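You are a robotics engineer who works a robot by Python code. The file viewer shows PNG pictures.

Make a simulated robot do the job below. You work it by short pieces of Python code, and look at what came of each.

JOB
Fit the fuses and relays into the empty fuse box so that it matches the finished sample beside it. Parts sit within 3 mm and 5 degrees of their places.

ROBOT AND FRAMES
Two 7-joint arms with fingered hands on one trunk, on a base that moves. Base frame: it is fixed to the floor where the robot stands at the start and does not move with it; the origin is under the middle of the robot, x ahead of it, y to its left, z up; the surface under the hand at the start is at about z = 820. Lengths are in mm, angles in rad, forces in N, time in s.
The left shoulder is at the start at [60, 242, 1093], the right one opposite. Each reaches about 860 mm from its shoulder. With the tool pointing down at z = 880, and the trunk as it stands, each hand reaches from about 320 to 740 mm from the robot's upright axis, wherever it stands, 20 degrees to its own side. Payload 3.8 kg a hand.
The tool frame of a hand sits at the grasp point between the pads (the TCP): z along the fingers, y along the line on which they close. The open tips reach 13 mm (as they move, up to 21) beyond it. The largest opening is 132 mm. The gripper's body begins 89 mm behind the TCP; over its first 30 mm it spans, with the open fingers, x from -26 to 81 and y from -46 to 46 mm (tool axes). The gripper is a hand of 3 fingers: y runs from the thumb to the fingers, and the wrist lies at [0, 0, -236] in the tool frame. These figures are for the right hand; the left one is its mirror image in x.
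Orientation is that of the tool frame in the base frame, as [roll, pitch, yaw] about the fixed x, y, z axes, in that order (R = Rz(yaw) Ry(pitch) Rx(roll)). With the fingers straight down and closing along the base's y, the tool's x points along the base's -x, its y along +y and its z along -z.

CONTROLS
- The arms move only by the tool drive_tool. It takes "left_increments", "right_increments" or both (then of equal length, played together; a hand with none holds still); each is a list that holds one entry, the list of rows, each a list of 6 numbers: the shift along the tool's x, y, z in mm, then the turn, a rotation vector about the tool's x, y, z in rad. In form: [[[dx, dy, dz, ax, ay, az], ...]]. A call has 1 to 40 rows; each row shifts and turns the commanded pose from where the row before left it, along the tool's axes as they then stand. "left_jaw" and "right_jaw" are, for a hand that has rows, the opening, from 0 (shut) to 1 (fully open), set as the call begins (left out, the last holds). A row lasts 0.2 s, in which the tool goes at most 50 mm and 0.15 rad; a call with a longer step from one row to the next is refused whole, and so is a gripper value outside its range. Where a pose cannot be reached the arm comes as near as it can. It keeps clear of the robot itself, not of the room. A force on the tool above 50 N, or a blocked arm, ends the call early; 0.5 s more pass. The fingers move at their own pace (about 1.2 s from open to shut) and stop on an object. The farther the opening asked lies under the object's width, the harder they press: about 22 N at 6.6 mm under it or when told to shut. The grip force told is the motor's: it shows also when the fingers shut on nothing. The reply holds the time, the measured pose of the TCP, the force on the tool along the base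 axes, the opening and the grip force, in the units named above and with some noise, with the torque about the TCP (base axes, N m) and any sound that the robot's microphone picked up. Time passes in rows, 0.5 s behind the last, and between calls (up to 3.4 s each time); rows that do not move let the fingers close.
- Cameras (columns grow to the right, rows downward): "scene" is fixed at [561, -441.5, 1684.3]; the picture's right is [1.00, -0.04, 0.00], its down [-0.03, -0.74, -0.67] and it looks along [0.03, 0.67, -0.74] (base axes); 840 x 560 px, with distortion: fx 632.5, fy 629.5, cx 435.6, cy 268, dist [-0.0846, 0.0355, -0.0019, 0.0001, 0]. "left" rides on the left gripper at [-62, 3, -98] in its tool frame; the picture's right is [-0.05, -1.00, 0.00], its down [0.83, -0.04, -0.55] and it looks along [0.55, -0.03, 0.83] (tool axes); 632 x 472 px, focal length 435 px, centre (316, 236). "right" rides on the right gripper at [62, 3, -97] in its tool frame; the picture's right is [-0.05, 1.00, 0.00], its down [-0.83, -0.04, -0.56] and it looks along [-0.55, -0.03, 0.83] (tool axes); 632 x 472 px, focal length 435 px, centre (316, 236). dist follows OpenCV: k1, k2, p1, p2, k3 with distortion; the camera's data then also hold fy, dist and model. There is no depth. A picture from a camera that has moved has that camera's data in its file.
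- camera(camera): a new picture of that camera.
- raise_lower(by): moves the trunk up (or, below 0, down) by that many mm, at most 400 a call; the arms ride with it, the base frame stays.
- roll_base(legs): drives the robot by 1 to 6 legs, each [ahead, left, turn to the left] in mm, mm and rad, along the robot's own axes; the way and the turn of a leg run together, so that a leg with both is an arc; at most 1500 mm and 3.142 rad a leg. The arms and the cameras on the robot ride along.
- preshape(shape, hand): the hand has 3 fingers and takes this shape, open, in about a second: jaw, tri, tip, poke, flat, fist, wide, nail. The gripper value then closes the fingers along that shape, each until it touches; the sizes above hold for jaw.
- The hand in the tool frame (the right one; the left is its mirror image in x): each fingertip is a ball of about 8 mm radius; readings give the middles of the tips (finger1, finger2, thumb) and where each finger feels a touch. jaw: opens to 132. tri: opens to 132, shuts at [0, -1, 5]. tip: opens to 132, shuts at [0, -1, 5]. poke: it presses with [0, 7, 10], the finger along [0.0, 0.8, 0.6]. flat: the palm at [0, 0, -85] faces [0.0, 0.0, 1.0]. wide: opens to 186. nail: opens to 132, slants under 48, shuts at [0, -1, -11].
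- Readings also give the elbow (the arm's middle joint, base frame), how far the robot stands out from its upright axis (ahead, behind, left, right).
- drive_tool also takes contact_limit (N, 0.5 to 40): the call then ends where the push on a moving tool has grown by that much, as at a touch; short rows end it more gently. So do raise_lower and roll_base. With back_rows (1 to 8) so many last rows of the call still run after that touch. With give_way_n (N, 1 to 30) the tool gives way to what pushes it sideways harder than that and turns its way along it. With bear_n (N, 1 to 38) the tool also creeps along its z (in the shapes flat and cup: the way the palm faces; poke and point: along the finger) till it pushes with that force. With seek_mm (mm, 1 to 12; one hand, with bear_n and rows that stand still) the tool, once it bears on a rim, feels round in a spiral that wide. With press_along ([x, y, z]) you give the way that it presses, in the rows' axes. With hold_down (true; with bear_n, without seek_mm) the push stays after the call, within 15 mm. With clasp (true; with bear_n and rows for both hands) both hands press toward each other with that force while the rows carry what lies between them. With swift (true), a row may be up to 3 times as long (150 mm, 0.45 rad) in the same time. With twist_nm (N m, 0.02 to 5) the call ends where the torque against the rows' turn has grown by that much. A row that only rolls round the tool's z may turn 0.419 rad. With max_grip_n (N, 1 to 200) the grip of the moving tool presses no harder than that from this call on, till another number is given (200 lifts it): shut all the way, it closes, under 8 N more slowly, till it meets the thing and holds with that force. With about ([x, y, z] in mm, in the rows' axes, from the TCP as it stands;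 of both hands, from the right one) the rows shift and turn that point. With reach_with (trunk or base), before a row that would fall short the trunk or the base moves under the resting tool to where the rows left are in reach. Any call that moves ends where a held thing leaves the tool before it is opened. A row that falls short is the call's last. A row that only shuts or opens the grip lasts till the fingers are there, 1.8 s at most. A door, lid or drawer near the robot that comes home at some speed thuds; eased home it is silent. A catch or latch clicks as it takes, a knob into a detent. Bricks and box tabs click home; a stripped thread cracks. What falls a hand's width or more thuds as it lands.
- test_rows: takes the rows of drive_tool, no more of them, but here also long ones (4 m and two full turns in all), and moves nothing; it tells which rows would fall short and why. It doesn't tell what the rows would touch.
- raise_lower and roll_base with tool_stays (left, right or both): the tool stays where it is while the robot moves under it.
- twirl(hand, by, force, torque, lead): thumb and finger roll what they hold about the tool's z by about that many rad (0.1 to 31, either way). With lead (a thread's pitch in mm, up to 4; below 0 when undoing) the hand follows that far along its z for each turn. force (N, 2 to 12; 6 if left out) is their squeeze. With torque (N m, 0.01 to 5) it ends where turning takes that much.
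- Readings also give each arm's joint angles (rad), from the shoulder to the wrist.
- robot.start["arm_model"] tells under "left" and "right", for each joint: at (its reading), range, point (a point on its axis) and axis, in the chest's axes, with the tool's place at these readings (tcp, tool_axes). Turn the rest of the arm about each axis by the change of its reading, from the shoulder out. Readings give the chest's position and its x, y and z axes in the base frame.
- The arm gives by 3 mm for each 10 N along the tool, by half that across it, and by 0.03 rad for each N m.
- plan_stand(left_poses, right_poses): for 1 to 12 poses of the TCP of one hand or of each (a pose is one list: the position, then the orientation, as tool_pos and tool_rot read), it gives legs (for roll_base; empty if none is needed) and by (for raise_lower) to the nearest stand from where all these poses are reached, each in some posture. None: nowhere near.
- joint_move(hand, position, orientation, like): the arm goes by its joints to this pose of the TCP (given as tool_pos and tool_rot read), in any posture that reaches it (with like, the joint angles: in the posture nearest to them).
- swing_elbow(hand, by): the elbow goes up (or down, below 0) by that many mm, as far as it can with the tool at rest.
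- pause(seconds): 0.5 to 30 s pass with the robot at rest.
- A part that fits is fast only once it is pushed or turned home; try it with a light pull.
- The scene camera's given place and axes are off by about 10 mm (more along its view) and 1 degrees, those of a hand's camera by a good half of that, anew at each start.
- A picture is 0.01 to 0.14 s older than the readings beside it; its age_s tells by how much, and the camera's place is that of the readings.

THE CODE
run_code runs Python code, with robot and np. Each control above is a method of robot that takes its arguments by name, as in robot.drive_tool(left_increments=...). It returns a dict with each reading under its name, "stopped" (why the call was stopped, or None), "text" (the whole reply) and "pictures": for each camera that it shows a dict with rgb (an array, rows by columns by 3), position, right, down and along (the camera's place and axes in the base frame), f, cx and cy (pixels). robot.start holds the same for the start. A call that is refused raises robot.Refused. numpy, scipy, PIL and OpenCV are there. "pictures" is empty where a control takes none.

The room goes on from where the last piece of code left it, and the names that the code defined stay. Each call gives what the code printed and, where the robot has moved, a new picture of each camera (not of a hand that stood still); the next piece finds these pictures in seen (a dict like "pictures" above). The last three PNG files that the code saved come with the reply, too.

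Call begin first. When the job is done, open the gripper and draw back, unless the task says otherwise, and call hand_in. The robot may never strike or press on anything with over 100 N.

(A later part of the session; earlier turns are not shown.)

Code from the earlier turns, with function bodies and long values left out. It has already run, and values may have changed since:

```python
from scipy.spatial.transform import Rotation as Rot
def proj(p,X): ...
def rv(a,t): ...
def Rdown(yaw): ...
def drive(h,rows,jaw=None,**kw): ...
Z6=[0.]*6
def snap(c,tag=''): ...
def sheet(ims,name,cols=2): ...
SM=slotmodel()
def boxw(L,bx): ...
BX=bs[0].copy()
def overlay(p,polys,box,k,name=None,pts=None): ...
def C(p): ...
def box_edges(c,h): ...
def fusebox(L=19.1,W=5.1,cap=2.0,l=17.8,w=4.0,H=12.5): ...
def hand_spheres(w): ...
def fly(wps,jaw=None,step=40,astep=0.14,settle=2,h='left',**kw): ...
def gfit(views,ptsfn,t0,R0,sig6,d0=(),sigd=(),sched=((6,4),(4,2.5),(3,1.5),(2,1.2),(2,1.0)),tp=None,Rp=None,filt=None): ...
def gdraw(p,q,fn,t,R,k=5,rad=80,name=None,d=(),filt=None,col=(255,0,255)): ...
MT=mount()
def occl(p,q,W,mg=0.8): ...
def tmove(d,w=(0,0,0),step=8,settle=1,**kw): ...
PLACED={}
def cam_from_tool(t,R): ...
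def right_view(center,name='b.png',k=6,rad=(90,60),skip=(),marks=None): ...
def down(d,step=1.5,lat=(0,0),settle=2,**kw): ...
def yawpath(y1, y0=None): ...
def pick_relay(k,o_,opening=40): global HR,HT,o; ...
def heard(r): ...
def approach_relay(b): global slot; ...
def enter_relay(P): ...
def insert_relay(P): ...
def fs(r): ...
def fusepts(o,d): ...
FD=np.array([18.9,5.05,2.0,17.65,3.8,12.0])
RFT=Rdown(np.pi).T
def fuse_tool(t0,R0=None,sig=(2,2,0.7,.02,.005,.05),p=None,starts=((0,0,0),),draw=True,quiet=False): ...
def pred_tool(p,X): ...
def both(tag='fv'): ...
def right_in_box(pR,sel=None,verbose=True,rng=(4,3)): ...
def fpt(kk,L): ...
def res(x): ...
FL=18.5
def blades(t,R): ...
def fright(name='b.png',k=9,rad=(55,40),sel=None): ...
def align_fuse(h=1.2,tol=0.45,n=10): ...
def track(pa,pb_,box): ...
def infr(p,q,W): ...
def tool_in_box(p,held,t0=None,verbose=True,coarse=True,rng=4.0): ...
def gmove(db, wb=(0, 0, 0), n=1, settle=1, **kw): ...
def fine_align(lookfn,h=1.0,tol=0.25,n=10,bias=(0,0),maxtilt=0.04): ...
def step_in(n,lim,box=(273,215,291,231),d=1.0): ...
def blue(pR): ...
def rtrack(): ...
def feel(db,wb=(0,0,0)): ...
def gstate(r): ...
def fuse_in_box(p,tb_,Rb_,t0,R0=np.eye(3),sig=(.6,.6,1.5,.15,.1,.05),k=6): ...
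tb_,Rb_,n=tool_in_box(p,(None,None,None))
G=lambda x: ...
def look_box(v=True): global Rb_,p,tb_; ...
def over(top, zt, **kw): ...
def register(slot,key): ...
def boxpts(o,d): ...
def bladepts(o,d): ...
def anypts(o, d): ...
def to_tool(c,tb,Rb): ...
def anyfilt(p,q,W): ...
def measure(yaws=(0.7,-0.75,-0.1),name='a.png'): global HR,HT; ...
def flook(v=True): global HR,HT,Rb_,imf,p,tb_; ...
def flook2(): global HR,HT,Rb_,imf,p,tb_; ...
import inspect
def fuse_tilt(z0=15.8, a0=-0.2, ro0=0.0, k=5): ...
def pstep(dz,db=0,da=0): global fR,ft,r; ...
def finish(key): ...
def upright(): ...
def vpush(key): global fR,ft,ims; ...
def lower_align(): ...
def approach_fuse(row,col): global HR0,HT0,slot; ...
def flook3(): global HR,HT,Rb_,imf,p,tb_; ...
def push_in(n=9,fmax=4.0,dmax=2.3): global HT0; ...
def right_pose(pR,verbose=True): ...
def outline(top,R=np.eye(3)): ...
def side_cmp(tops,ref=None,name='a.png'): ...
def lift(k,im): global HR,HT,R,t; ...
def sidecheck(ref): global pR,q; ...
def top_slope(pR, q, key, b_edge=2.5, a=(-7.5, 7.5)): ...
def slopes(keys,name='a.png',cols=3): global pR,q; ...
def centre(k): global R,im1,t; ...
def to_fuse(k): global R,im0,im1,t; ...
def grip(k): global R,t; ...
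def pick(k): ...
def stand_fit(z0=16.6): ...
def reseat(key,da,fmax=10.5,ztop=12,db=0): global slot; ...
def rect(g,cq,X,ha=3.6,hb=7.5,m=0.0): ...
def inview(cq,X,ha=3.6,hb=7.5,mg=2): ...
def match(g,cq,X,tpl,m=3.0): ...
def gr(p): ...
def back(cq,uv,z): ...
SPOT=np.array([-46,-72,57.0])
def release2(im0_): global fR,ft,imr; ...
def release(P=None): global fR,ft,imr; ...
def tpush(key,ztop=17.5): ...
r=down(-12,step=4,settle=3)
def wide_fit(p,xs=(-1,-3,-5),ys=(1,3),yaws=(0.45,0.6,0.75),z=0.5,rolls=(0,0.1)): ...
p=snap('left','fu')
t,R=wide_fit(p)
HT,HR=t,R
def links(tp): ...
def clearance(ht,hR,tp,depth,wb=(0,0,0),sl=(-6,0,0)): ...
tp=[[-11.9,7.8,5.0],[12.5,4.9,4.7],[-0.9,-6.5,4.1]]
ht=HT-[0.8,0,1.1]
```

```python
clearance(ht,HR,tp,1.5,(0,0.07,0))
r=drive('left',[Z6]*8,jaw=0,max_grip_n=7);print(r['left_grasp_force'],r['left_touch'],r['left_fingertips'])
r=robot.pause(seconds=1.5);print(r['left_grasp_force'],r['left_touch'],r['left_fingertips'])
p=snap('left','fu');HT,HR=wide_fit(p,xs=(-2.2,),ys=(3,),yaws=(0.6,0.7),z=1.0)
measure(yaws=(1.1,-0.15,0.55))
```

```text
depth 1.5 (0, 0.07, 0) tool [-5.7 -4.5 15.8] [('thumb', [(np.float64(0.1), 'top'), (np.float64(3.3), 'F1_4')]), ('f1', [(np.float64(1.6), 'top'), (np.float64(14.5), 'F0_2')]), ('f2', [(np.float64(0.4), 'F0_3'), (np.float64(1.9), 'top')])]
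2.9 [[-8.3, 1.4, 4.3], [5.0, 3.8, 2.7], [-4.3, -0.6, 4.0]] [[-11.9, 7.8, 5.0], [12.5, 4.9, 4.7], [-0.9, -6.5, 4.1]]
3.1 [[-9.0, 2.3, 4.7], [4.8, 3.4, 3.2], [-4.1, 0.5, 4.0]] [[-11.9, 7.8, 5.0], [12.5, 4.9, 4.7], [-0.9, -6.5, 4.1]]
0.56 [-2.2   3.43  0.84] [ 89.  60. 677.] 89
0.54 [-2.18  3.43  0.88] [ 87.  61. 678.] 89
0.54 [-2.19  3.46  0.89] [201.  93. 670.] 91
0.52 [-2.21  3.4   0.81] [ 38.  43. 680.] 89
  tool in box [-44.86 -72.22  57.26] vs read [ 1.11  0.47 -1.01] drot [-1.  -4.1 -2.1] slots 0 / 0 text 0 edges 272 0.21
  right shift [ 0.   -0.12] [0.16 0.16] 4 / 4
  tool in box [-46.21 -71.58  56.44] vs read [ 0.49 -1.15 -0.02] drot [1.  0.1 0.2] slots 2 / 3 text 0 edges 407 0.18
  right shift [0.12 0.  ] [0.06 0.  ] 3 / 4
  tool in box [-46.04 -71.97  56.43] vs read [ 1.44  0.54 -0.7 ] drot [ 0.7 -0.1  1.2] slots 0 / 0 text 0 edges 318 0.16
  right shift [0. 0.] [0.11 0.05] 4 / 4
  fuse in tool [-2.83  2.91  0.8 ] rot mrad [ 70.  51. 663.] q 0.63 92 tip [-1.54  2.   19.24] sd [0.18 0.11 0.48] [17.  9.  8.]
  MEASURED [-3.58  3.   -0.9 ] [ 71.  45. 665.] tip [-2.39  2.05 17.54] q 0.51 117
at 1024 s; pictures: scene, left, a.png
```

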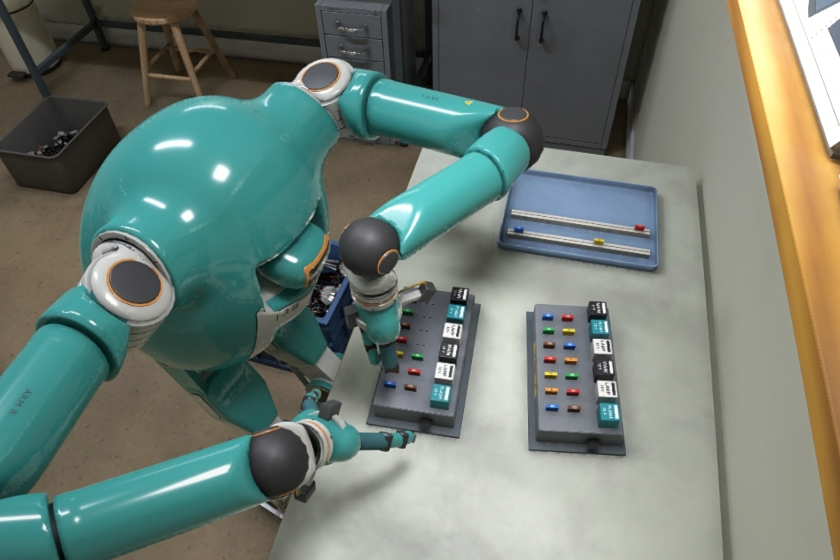

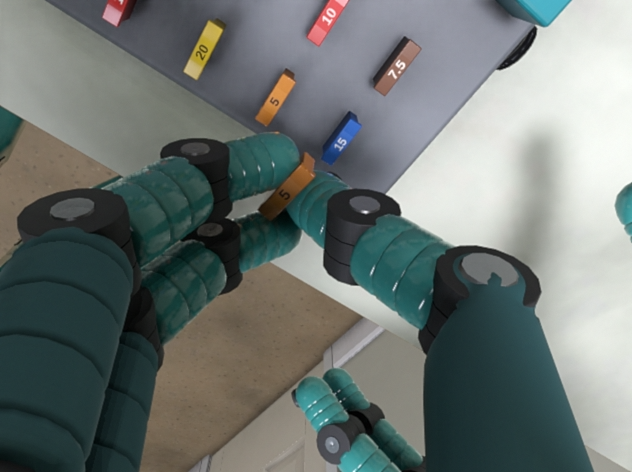

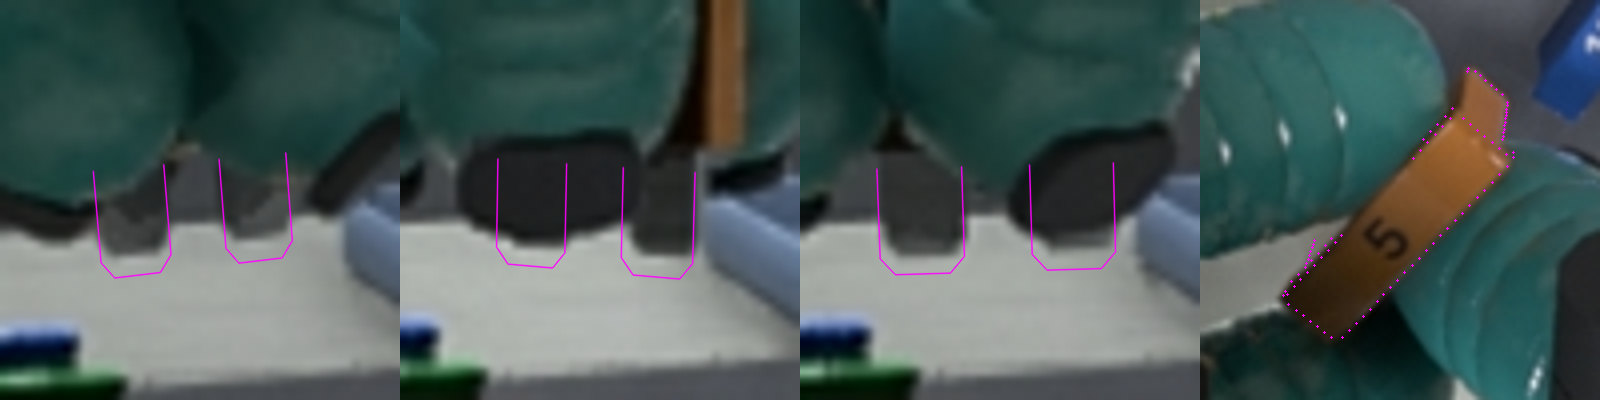

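```python
SP0=SPOT.copy();SPOT=np.array([-46,-72,54.0])
def take_views(yaws):
    views=[]
    for yw in yaws:
        fly([(boxw(SPOT,BX)[0],Rdown(np.pi+BX[3]+yw))],settle=3)
        pL,pR=both();tb,Rb,n=tool_in_box(pL,(HT,HR,fusebox(*FD)));views.append((pR,to_tool(right_pose(pR),tb,Rb)))
    views.append((pL,MT));return views
def filt2(p,q,W):
    if p['cam']=='left':return occl(p,q,W,0.3)
    H=np.vstack(list(links(tp).values())+[np.array([[x0+u,y0,z0,1.6] for (x0,y0,z0) in((0,tp[2][1]-2.3,13.0),(0,tp[2][1]-4.4,11.4),(-12,tp[0][1],13.2),(12,tp[1][1],13.2)) for u in np.arange(-5,5.1,1)])])
    o=q['position'];D=W-o;L=np.linalg.norm(D,axis=1);D=D/L[:,None];c=H[:,:3]-o;s=D@c.T;dist=np.sqrt(np.maximum((c**2).sum(1)[None]-s**2,0))
    return ~(dist<H[:,3]+0.4).any(1)
def show_views(views,name='a.png'):
    ims=[]
    for pp,q in views:
        if pp['cam']=='left':ims.append(gdraw(pp,q,anypts,HT,HR,k=4,rad=50,filt=filt2))
        else:
            c=proj(q,HT+HR@[0,0,-14])[0].round();ims.append(overlay(pp,[(proj(q,b),(255,0,255)) for b in blades(HT,HR)],(c[0]-25,c[1]-25,c[0]+25,c[1]+25),8)[::-1,::-1])
    sheet(ims,name,4 if len(ims)<5 else 3)
views=take_views((1.1,-0.15,0.2,0.6))
res=[]
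for dz in (-0.5,-1,-1.4,-1.8):
    for dx in(0,0.5,-0.5):
        t0=HT+[0.6*dz+dx,0,dz];o_=gfit(views,anypts,t0,HR,(1.0,1.5,1.0,.08,.06,.06),filt=filt2,tp=t0,sched=((3,2),(2.5,1.5),(2,1.0),(1.5,1.0)));res.append(o_)
res.sort(key=lambda o:-o[3]['q'])
for o in res[:6]:print(o[0],(Rot.from_matrix(o[1]@RFT.T).as_rotvec()*1000).round(0),'tip',o[0]+o[1]@[0,0,-FL],round(o[3]['q'],2),o[3]['n'])
HT,HR=res[0][:2];show_views(views)
```

```text
tool in box [-45.32 -70.92  51.93] vs read [0.35 0.02 0.12] drot [-0.8 -3.2 -0.2] slots 0 / 0 text 0 edges 269 0.22
  right shift [0. 0.] [0.11 0.16] 4 / 4
  tool in box [-47.11 -73.3   52.97] vs read [ 0.07 -1.16  0.09] drot [ 0.1  1.  -0.7] slots 2 / 2 text 0 edges 395 0.19
  right shift [0. 0.] [0.06 0.  ] 3 / 4
  tool in box [-46.21 -72.05  53.75] vs read [1.31 0.15 0.3 ] drot [-1.3  0.8  1.2] slots 0 / 0 text 0 edges 389 0.19
  right shift [0.12 0.  ] [0.06 0.  ] 3 / 4
  tool in box [-43.93 -71.69  53.39] vs read [ 0.87 -0.72 -0.9 ] drot [0.5 0.1 2.2] slots 0 / 0 text 0 edges 303 0.18
  right shift [0. 0.] [0. 0.] 4 / 4
[-3.7   2.94 -2.22] [ 37.  20. 695.] tip [-3.12  2.43 16.26] 0.59 150
[-3.7   2.94 -2.23] [ 38.  21. 695.] tip [-3.12  2.42 16.26] 0.58 151
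[-3.73  2.91 -2.23] [ 36.  22. 695.] tip [-3.13  2.44 16.26] 0.58 152
[-3.69  2.95 -2.22] [ 38.  20. 695.] tip [-3.12  2.42 16.26] 0.58 151
[-3.74  2.9  -2.23] [ 36.  23. 695.] tip [-3.12  2.43 16.25] 0.58 151
[-3.7   2.93 -2.22] [ 37.  21. 694.] tip [-3.13  2.43 16.27] 0.57 150
at 1030 s; pictures: scene, left, a.png
```

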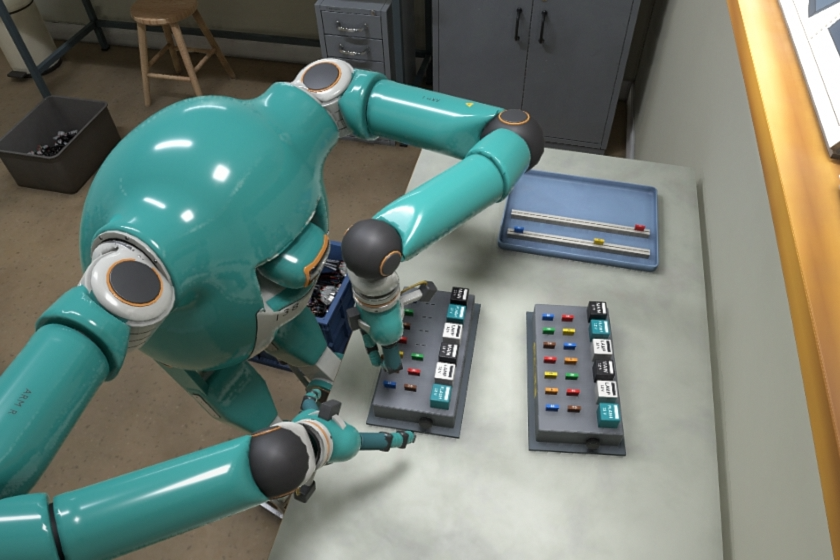

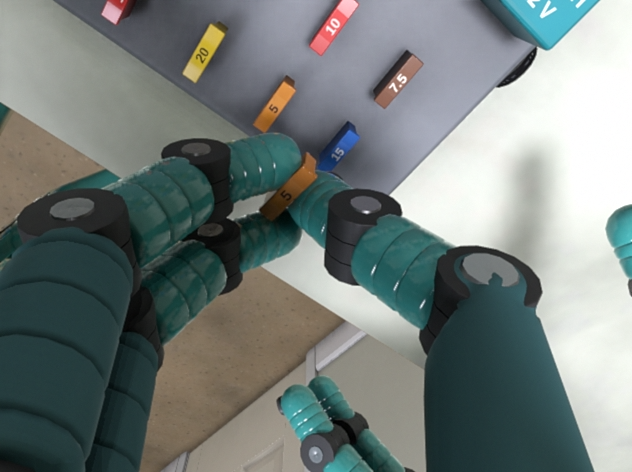

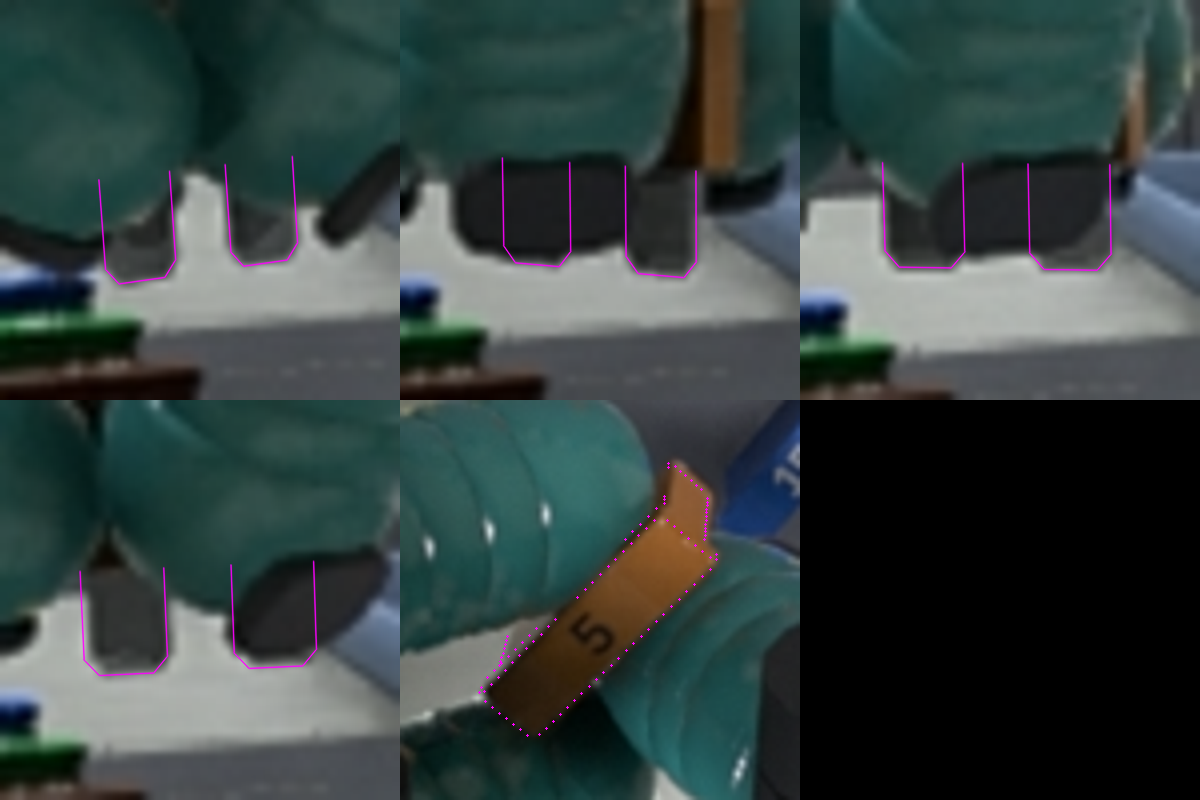

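```python
SPOT=np.array([-46,-72,56.0])
LK=links(tp);AS=np.vstack(list(LK.values()))
def maxdepth(wb):
    Rf=Rot.from_rotvec(wb).as_matrix();Rn=Rf@HR.T
    for d in np.arange(3,-3,-0.05):
        tn=np.array([-6,0,-d])-Rn@(HT+HR@[0,0,-FL]);X=AS[:,:3]@Rn.T+tn;m=(X[:,2]-AS[:,3]).min();who='top'
        for kk in('F0_3','F1_4','F0_2','R19','R-19'):
            c,h=PLACED[kk];v=(np.linalg.norm(np.maximum(np.abs(X-c)-h,0),axis=1)-AS[:,3]).min()
            if v<m:m,who=v,kk
        if m>=0:return round(d,2),who
for ro in(-0.1,-0.05,0,0.05):
    print(ro,[(pi_,maxdepth((ro,pi_,0))) for pi_ in(0,0.03,0.06,0.09,0.12)])
```

```text
-0.1 [(0, (np.float64(-2.25), 'F0_3')), (0.03, (np.float64(-1.25), 'F0_3')), (0.06, (np.float64(-0.2), 'F0_3')), (0.09, (np.float64(0.05), 'top')), (0.12, (np.float64(-0.2), 'top'))]
-0.05 [(0, (np.float64(-2.3), 'F0_3')), (0.03, (np.float64(-1.35), 'F0_3')), (0.06, (np.float64(-0.35), 'F0_3')), (0.09, (np.float64(0.7), 'top')), (0.12, (np.float64(0.45), 'top'))]
0 [(0, (np.float64(-2.35), 'F0_3')), (0.03, (np.float64(-1.4), 'F0_3')), (0.06, (np.float64(-0.35), 'F0_3')), (0.09, (np.float64(0.7), 'top')), (0.12, (np.float64(0.45), 'top'))]
0.05 [(0, (np.float64(-2.35), 'F0_3')), (0.03, (np.float64(-1.4), 'F0_3')), (0.06, (np.float64(-0.35), 'F0_3')), (0.09, (np.float64(0.3), 'top')), (0.12, (np.float64(0.05), 'top'))]
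at 1030 s; pictures: none, as the robot has not moved
```

```python
W0=np.array([-0.025,0.085,0]);slot=np.array([-6,0,0.]);HT0,HR0=HT.copy(),HR.copy();RW=Rot.from_rotvec(W0).as_matrix()
def servo2(goal,rot=True,**kw):
    Rn=RW@HR.T if rot else Rb_;tn=np.array(goal)-Rn@(HT+HR@[0,0,-FL])
    return tmove(Rb_.T@(tn-tb_),Rot.from_matrix(Rb_.T@Rn).as_rotvec(),**kw)
Rn=rv([0,0,1],BX[3])@RW@HR.T
fly([(boxw(slot+[0,0,34],BX)[0]-Rn@(HT+HR@[0,0,-FL]),Rn)])
fly([(boxw(slot+[0,0,18],BX)[0]-Rn@(HT+HR@[0,0,-FL]),Rn)]);P,w=flook();assert np.abs(P-slot)[:2].max()<3.8
servo2(slot+[0,0,8],rot=np.abs(w-W0).max()>0.015);P,w=flook()
sheet([imf],'a.png',1);pR,im2=right_view(slot+[-8,0,14],name='b.png',k=8,rad=(60,45))
```

```text
tool in box [-6.08 -2.59 33.39] vs read [ 0.43  0.11 -0.49] drot [-2.5  1.5  1.5] slots 2 / 3 text 0 edges 259 0.26
  TIP [-0.36  2.05 17.13] rot [-35.  89. -62.] | hand drift [-0.57  0.37  0.03] [ 7.  1. 58.] q 0.49 slots 2 e 0.26
  tool in box [-5.27 -3.82 23.72] vs read [ 0.85  1.09 -1.09] drot [-3.8  2.2 -1.5] slots 2 / 3 text 0 edges 264 0.29
  TIP [0.19 1.04 7.52] rot [-25.  83.  -5.] | hand drift [-0.57  0.42  0.03] [ 6.  0. 66.] q 0.66 slots 2 e 0.29
at 1033 s; pictures: scene, left, a.png, b.png
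```

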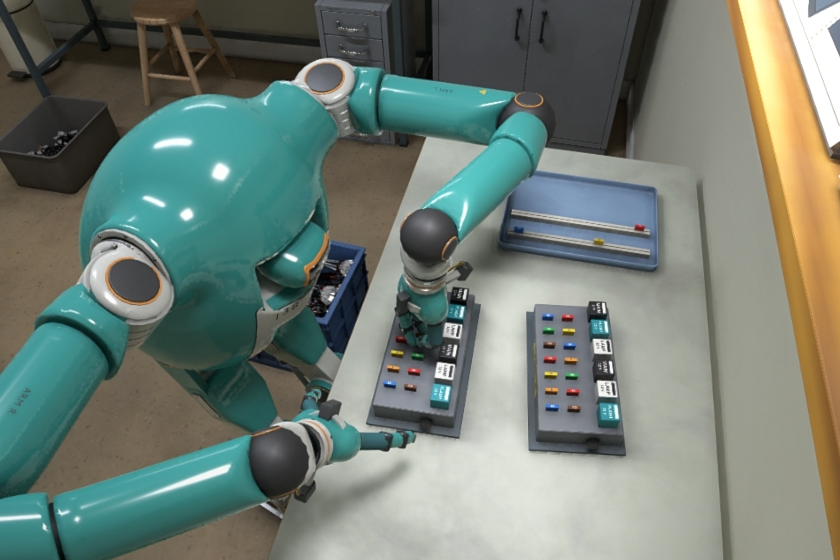

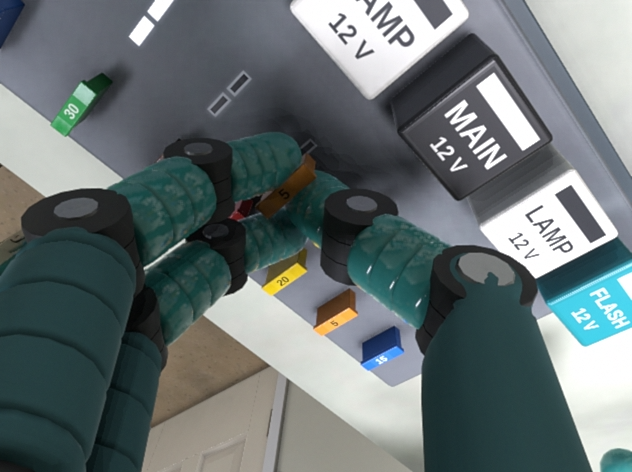

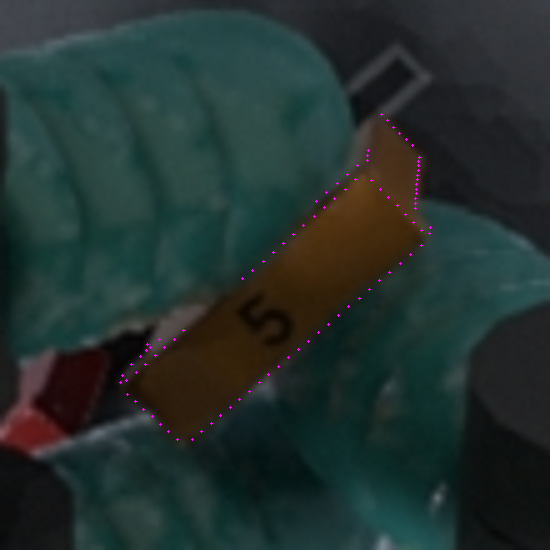

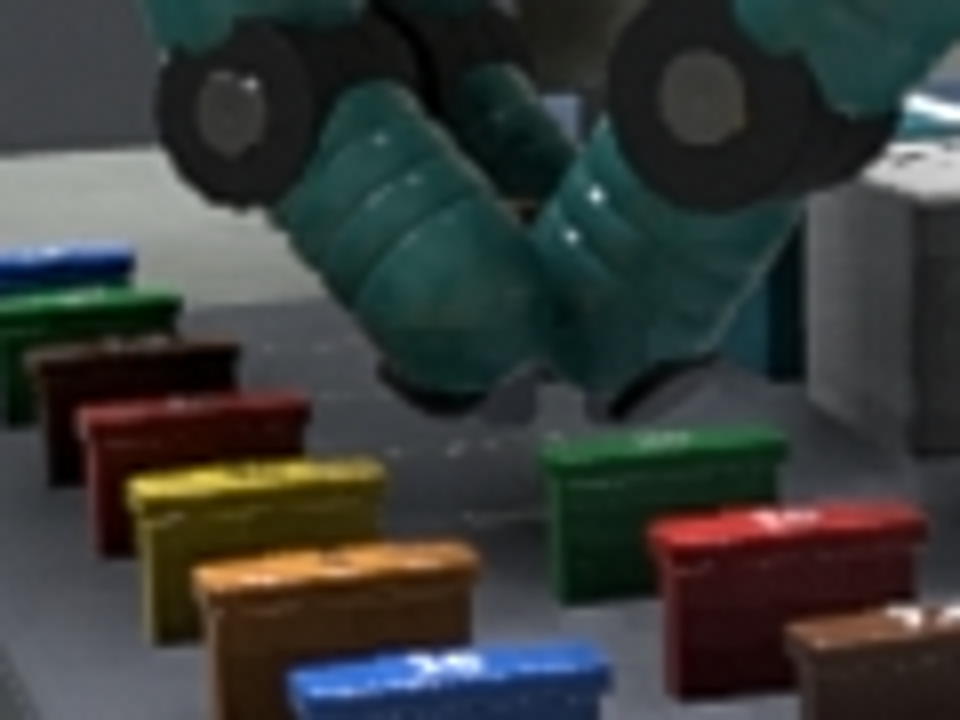

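```python
r=drive('left',[Z6]*2,jaw=0,max_grip_n=2.5);print(r['left_grasp_force'],r['left_touch'],r['left_fingertips']);tp=r['left_fingertips']
def inview(cq,X,ha=2.8,hb=7.2,mg=1):
    u=proj(cq,X+np.array([[a,b,0] for a in(-ha,ha) for b in(-hb,hb)]));return (u[:,0]>mg).all() and (u[:,0]<632-mg).all() and (u[:,1]>mg).all() and (u[:,1]<(190 if u[:,0].min()>400 else 128)).all()
P,w=flook();r=robot.pause(seconds=2);print(r['left_grasp_force'],r['left_touch']);P,w=flook()
def blade_view(name='b.png',k=12):
    pR=snap('right','side');q=to_tool(right_pose(pR),tb_,Rb_);c=proj(q,HT+HR@[0,0,-15])[0].round();box=(c[0]-30,c[1]-22,c[0]+30,c[1]+22)
    sheet([G(overlay(pR,[(proj(q,b),(255,0,255)) for b in blades(HT,HR)],box,k)[::-1,::-1]),G(overlay(pR,[],box,k)[::-1,::-1])],name)
blade_view();sheet([imf],'a.png',1)
```

```text
3.2 [[-8.2, 1.2, 4.1], None, [-2.6, -1.0, 4.4]] [[-11.9, 7.8, 5.0], [11.6, 3.8, 4.9], [-0.3, -6.3, 3.8]]
  tool in box [-5.3  -3.79 24.01] vs read [ 0.75  1.   -0.98] drot [-3.8 -0.7 -1.1] slots 2 / 3 text 1 edges 263 0.3
  TIP [0.54 0.88 7.77] rot [-25.  79.   1.] | hand drift [-0.68  0.05  0.03] [ 6.  0. 60.] q 0.75 slots 3 e 0.3
1.8 [[-6.8, 1.8, 5.2], None, [-3.1, -1.3, 4.7]]
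  tool in box [-5.3  -3.78 23.99] vs read [ 0.77  0.96 -1.  ] drot [-3.6 -0.6 -1.1] slots 2 / 3 text 1 edges 264 0.3
  TIP [0.71 0.85 7.74] rot [-26.  80.  10.] | hand drift [-0.79 -0.08  0.03] [ 6.  2. 51.] q 0.79 slots 3 e 0.3
  right shift [-0.12 -0.12] [0.1  0.06] 3 / 4
at 1036 s; pictures: scene, b.png, a.png
```

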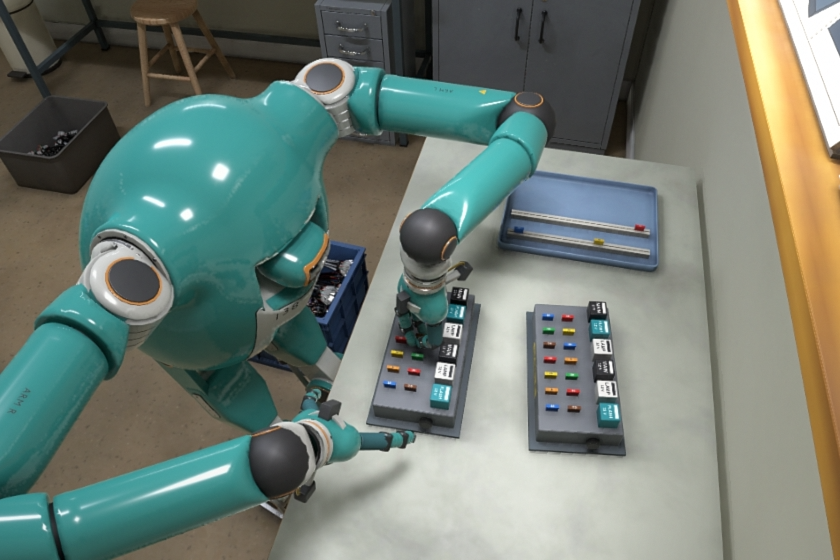

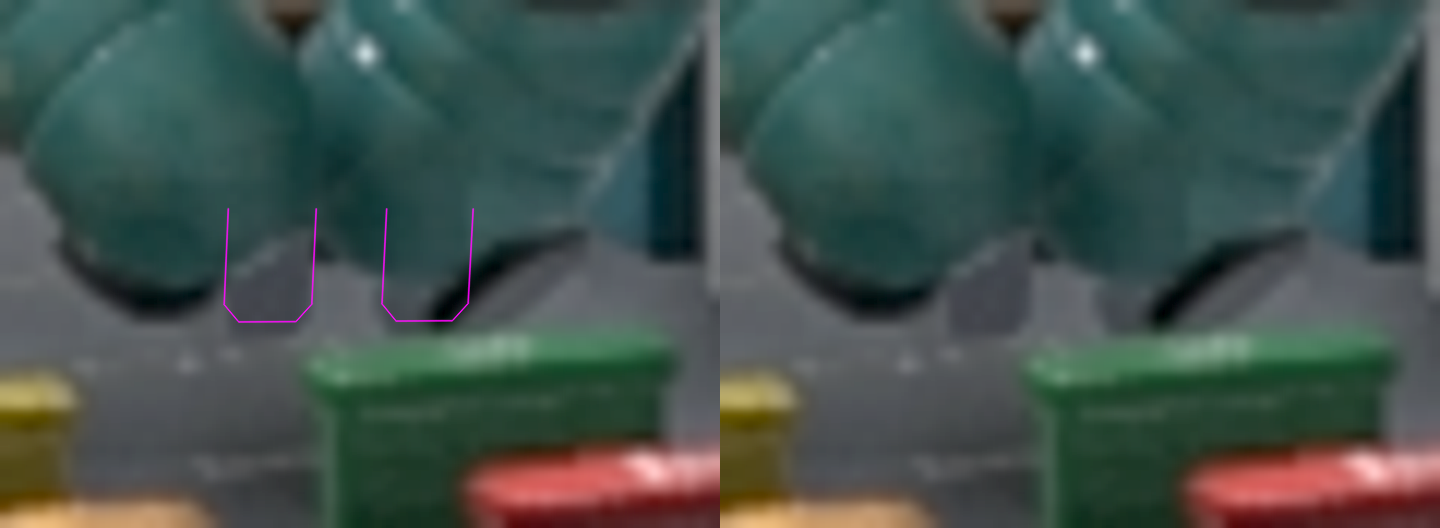

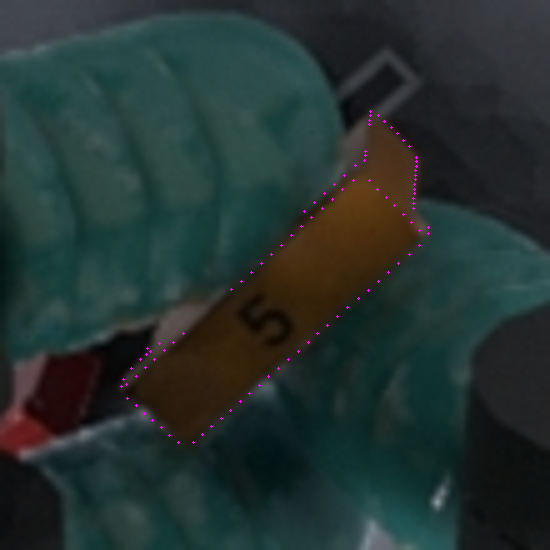

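```python
HT0,HR0=HT.copy(),HR.copy()
def lk():
    P,w=flook(False);return P,w-W0
servo2(slot+[0,0,3.2],rot=False,contact_limit=3)
for j in range(3):
    P=fine_align(lk,h=2.0,tol=0.35,n=6,maxtilt=0.02)
    if np.abs(P-slot)[:2].max()<0.45:break
def slot_view():
    cq=cam_from_tool(tb_,Rb_);c=proj(MT,HT+HR@[0,0,-8])[0].round();m=[]
    for i in np.where((np.abs(SM[:,1]-slot[1])<1)&(np.abs(SM[:,0]-slot[0])<8))[0]:
        m.append((proj(cq,SM[i,:3]+np.array([[-3.55,-1.25,0],[3.55,-1.25,0],[3.55,1.25,0],[-3.55,1.25,0],[-3.55,-1.25,0]])),(255,255,0)))
    m+=[(proj(MT,b),(255,0,255)) for b in blades(HT,HR)]
    return G(overlay(p,m,(c[0]-35,c[1]-45,c[0]+35,c[1]+25),8))
sheet([slot_view()],'a.png',1);blade_view();print(robot.pause(seconds=0.5)['left_touch'])
```

```text
TIP [ 0.05 -0.5   3.19] rot [-28.  80.   7.] | hand drift [-0.04 -0.04  0.01] [3. 2. 2.] q 0.74 slots 3 e 0.27
  TIP [-1.04  0.1   1.26] rot [ 0. 84. -7.] | hand drift [-0.06 -0.23 -0.  ] [-6. -6. 16.] q 0.59 slots 3 e 0.27
  TIP [-0.2  -0.08  0.66] rot [-19.  84.   9.] | hand drift [ 0.25 -0.06 -0.01] [-4. -2.  0.] q 0.56 slots 2 e 0.26
  TIP [-0.09  0.2   1.72] rot [-21.  82.  12.] | hand drift [ 0.13 -0.09 -0.  ] [ -4.  -1. -12.] q 0.68 slots 3 e 0.28
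  TIP [-0.01  0.26  1.84] rot [-23.  82.   6.] | hand drift [ 0.13 -0.07 -0.  ] [ -1.   1. -14.] q 0.68 slots 3 e 0.32
  right shift [ 0.   -0.12] [0.16 0.06] 3 / 4
[[-7.0, 2.5, 4.8], None, [-3.0, -0.6, 3.9]]
at 1039 s; pictures: scene, left, a.png, b.png
```

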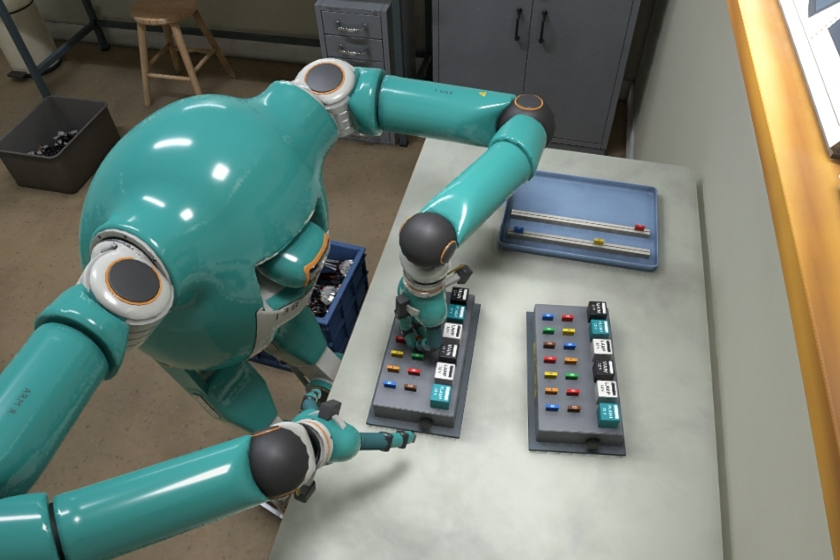

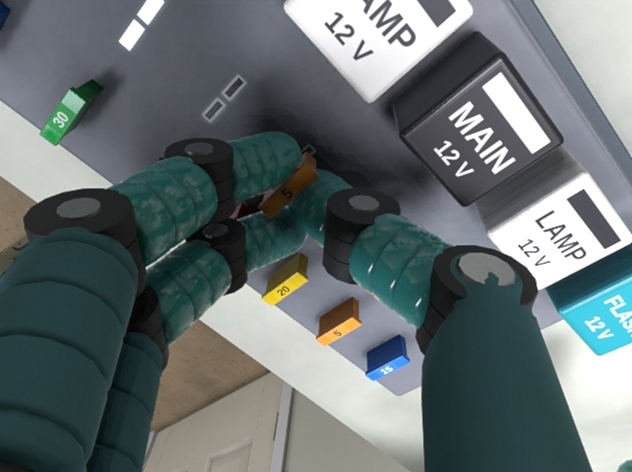

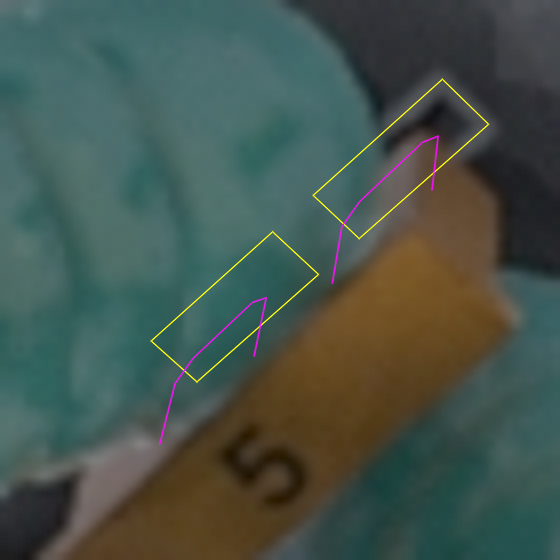

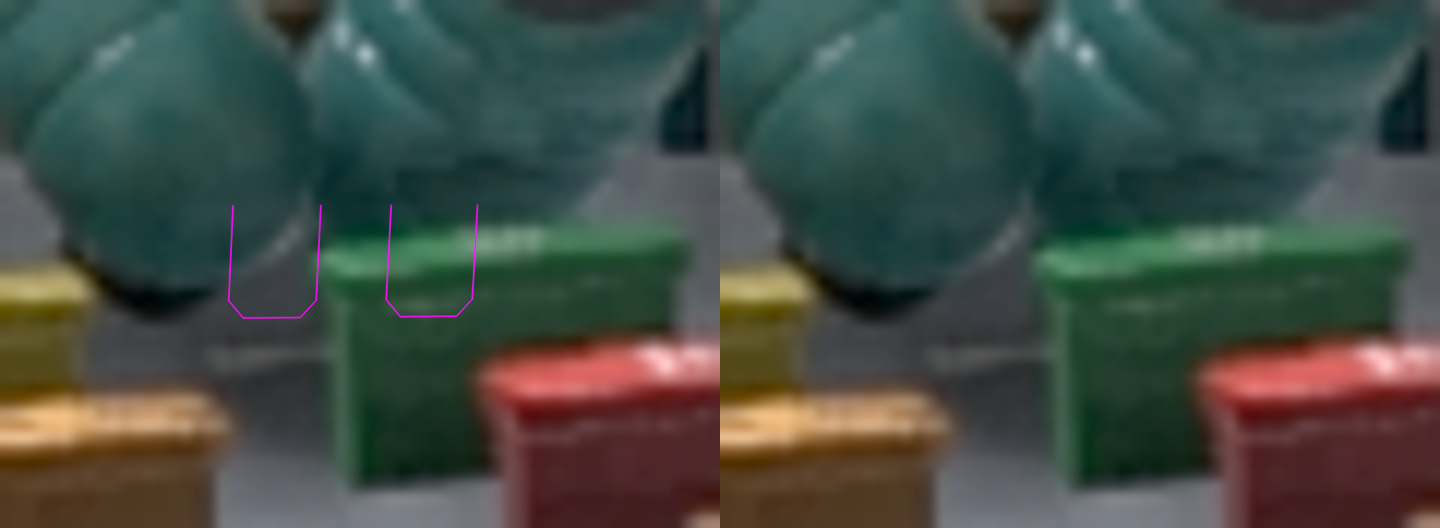

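```python
ims=[];HT0=HT.copy();HR0=HR.copy()
for i in range(5):
    r=down(0.9,step=1,settle=3);P,w=flook3();F=rv([0,0,1],BX[3]).T@np.array(r['left_mean force']);print('F',F.round(1),r.get('left_touch'));ims.append(slot_view())
    if F[2]>2.2 or P[2]<-1.1 or (P[2]>0 and np.abs(P-slot)[:2].max()>1.0):break
sheet(ims[-3:],'a.png',3);blade_view()
```

```text
TOP [ 1.9  0.7 19.3] TIP [0.2 0.3 0.9] rot [-22.  93.  -1.] | drift [ 0.1 -0.1  0.4] q 0.78 tool [ 0.4 -4.2 17.6] F [-0.1  0.3 -0.2] [[-7.3, 2.0, 5.4], None, [-3.1, -1.1, 3.4]]
  TOP [ 2.   0.7 19.1] TIP [0.3 0.3 0.6] rot [-21.  89.  -2.] | drift [-0.  -0.  -0.1] q 0.71 tool [ 0.4 -4.2 16.7] F [0.2 0.3 1.2] [[-6.5, 1.9, 4.9], None, [-2.8, 0.0, 4.3]]
  TOP [ 2.1 -0.4 18.2] TIP [ 0.3 -0.6 -0.2] rot [-12.  97.   9.] | drift [ 0.2 -0.2 -0.6] q 0.42 tool [ 0.5 -5.  15.4] F [0.1 0.6 2.8] [[-6.7, 0.8, 4.6], None, [-2.9, -0.6, 3.7]]
  right shift [-0.38 -0.12] [0.12 0.06] 3 / 4
at 1042 s; pictures: scene, a.png, b.png
```

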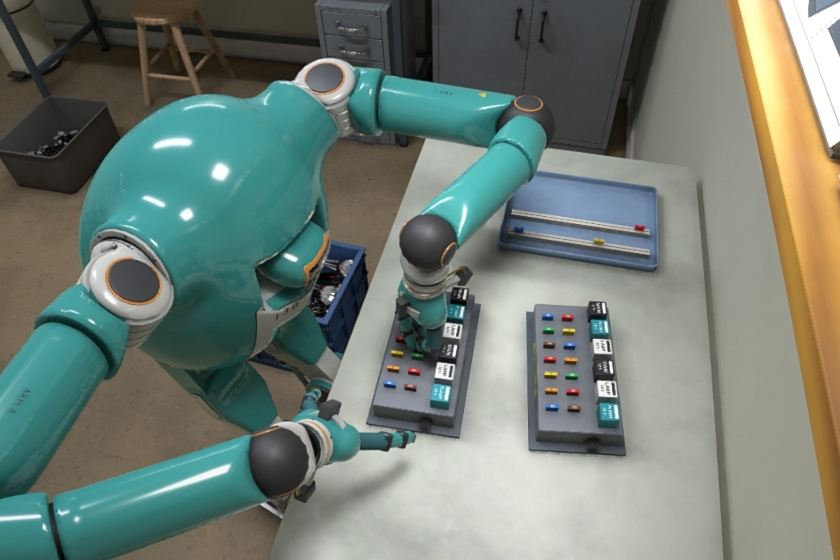

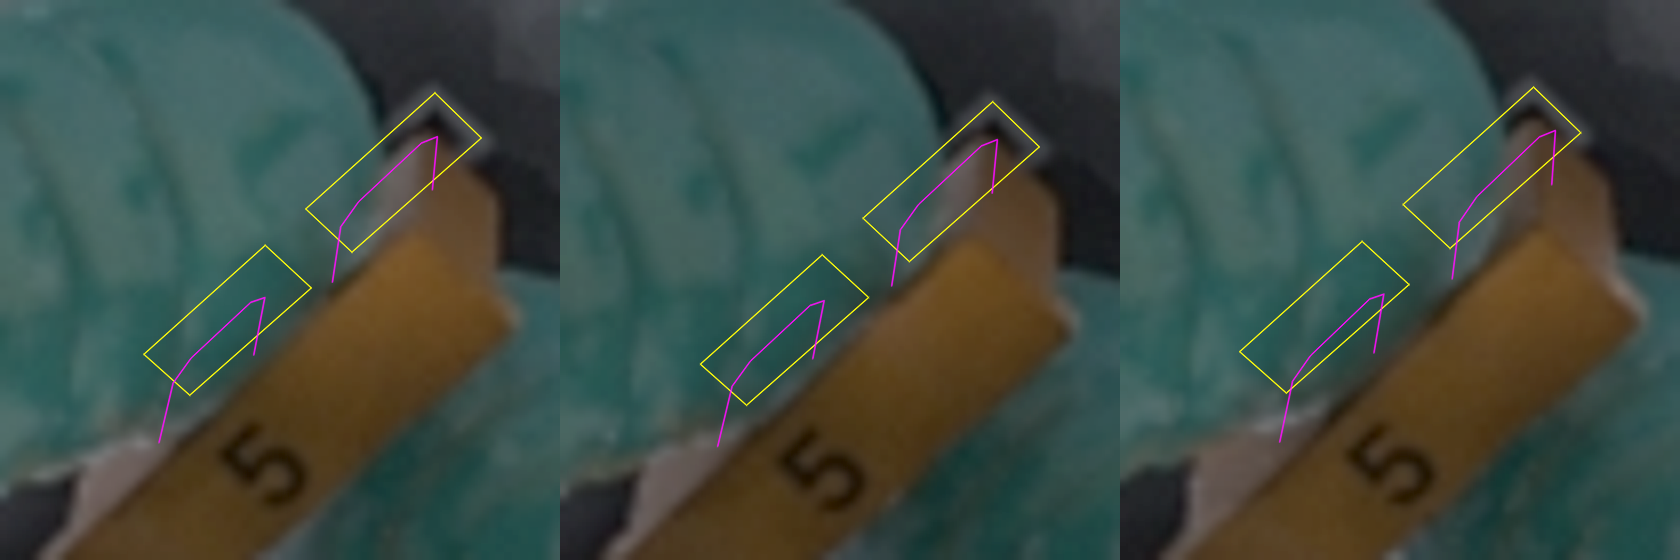

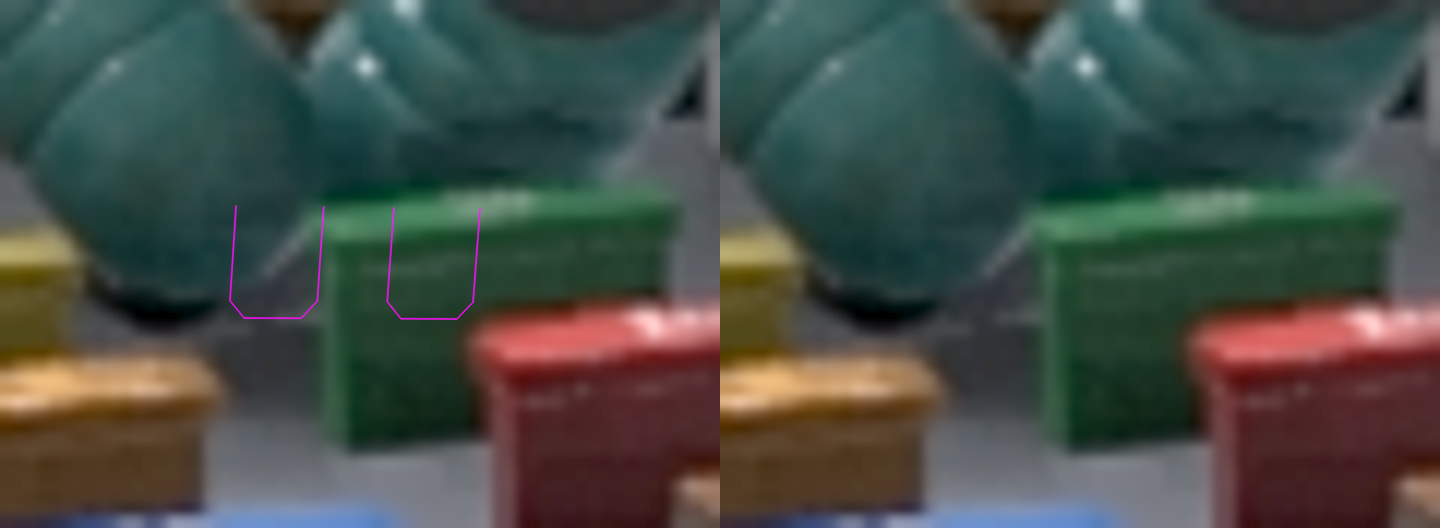

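```python
ims=[]
r=gmove([-0.3,0.6,-0.5],settle=3);P,w=flook3();F=rv([0,0,1],BX[3]).T@np.array(r['left_mean force']);print('F',F.round(1),r.get('left_touch'));ims.append(imf)
r=gmove([0,0,-0.7],settle=3);P,w=flook3();F=rv([0,0,1],BX[3]).T@np.array(r['left_mean force']);print('F',F.round(1),r.get('left_touch'),r['left_grasp_force']);ims.append(imf)
sheet([G(i) for i in ims],'a.png');pR,im2=right_view(slot+[-4,0,12],name=None,k=10,rad=(45,35));sheet([G(im2)],'b.png',1);sheet([slot_view()],'c.png',1)
```

```text
TOP [ 2.1  0.5 18.4] TIP [ 0.3  0.2 -0. ] rot [-14.  93.   2.] | drift [-0.  -0.2 -0.7] q 0.61 tool [ 0.3 -4.4 15.5] F [0.2 0.1 2.1] [[-7.2, 2.5, 4.5], None, [-3.2, -0.6, 4.5]]
  TOP [ 2.8  0.7 18.1] TIP [ 1.1  0.5 -0.3] rot [-10.  89.  15.] | drift [-0.1 -0.1 -0.7] q 0.58 tool [ 1.1 -4.2 15.2] F [-0.2 -0.1  2.2] [[-6.9, 2.7, 5.2], None, [-2.8, -0.8, 4.8]] 2.4
at 1044 s; pictures: scene, a.png, b.png, c.png
```

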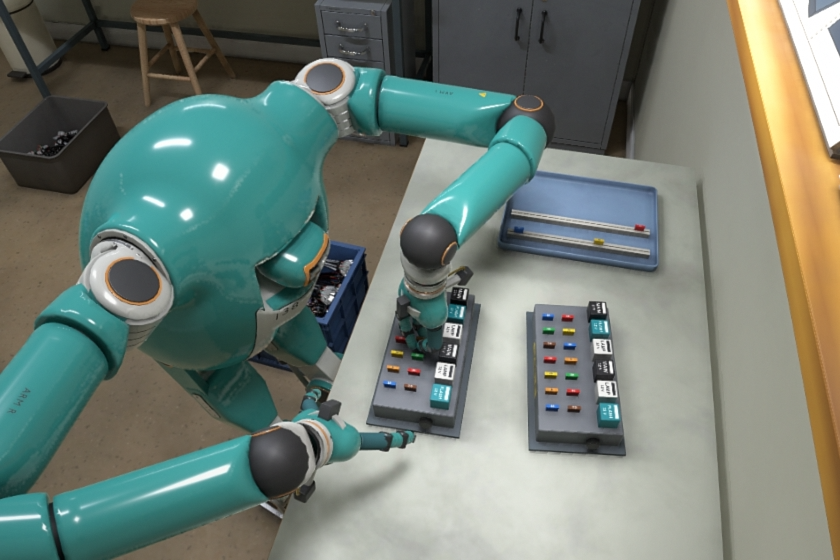

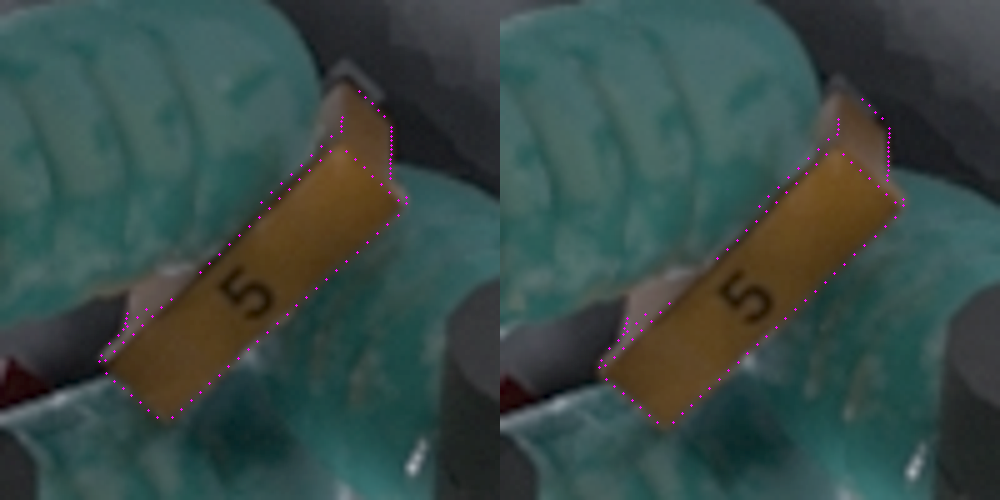

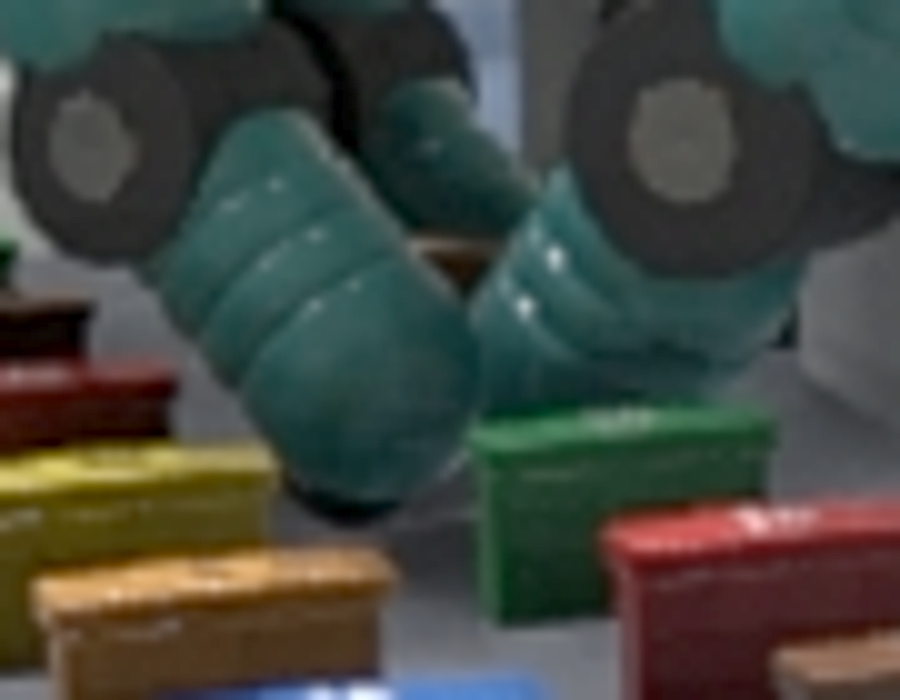

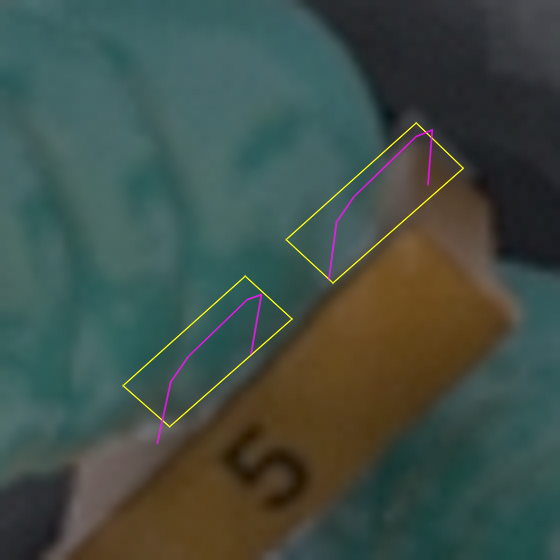

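```python
def wire(t,R):
    L=[]
    for c,h in fusebox(*FD):
        for a,b in box_edges(c,h):L.append(t+np.array([a,b])@R.T)
    return L
def both_wire(t=None,R=None):
    t=HT if t is None else t;R=HR if R is None else R
    pR=snap('right','side');q=to_tool(right_pose(pR),tb_,Rb_);c=proj(q,t+R@[0,0,-4])[0].round();box=(c[0]-30,c[1]-22,c[0]+30,c[1]+22)
    a=G(overlay(pR,[(proj(q,b),(255,0,255)) for b in wire(t,R)],box,12)[::-1,::-1]);b=G(overlay(pR,[],box,12)[::-1,::-1])
    c=proj(MT,t+R@[0,0,-5])[0].round();box=(c[0]-45,c[1]-33,c[0]+45,c[1]+33)
    a2=G(overlay(p,[(proj(MT,b),(255,0,255)) for b in wire(t,R)],box,8));b2=G(overlay(p,[],box,8))
    sheet([a,b,a2,b2],'a.png',2)
both_wire()
```

```text
right shift [-0.25 -0.12] [0.16 0.06] 3 / 4
at 1044 s; pictures: a.png
```

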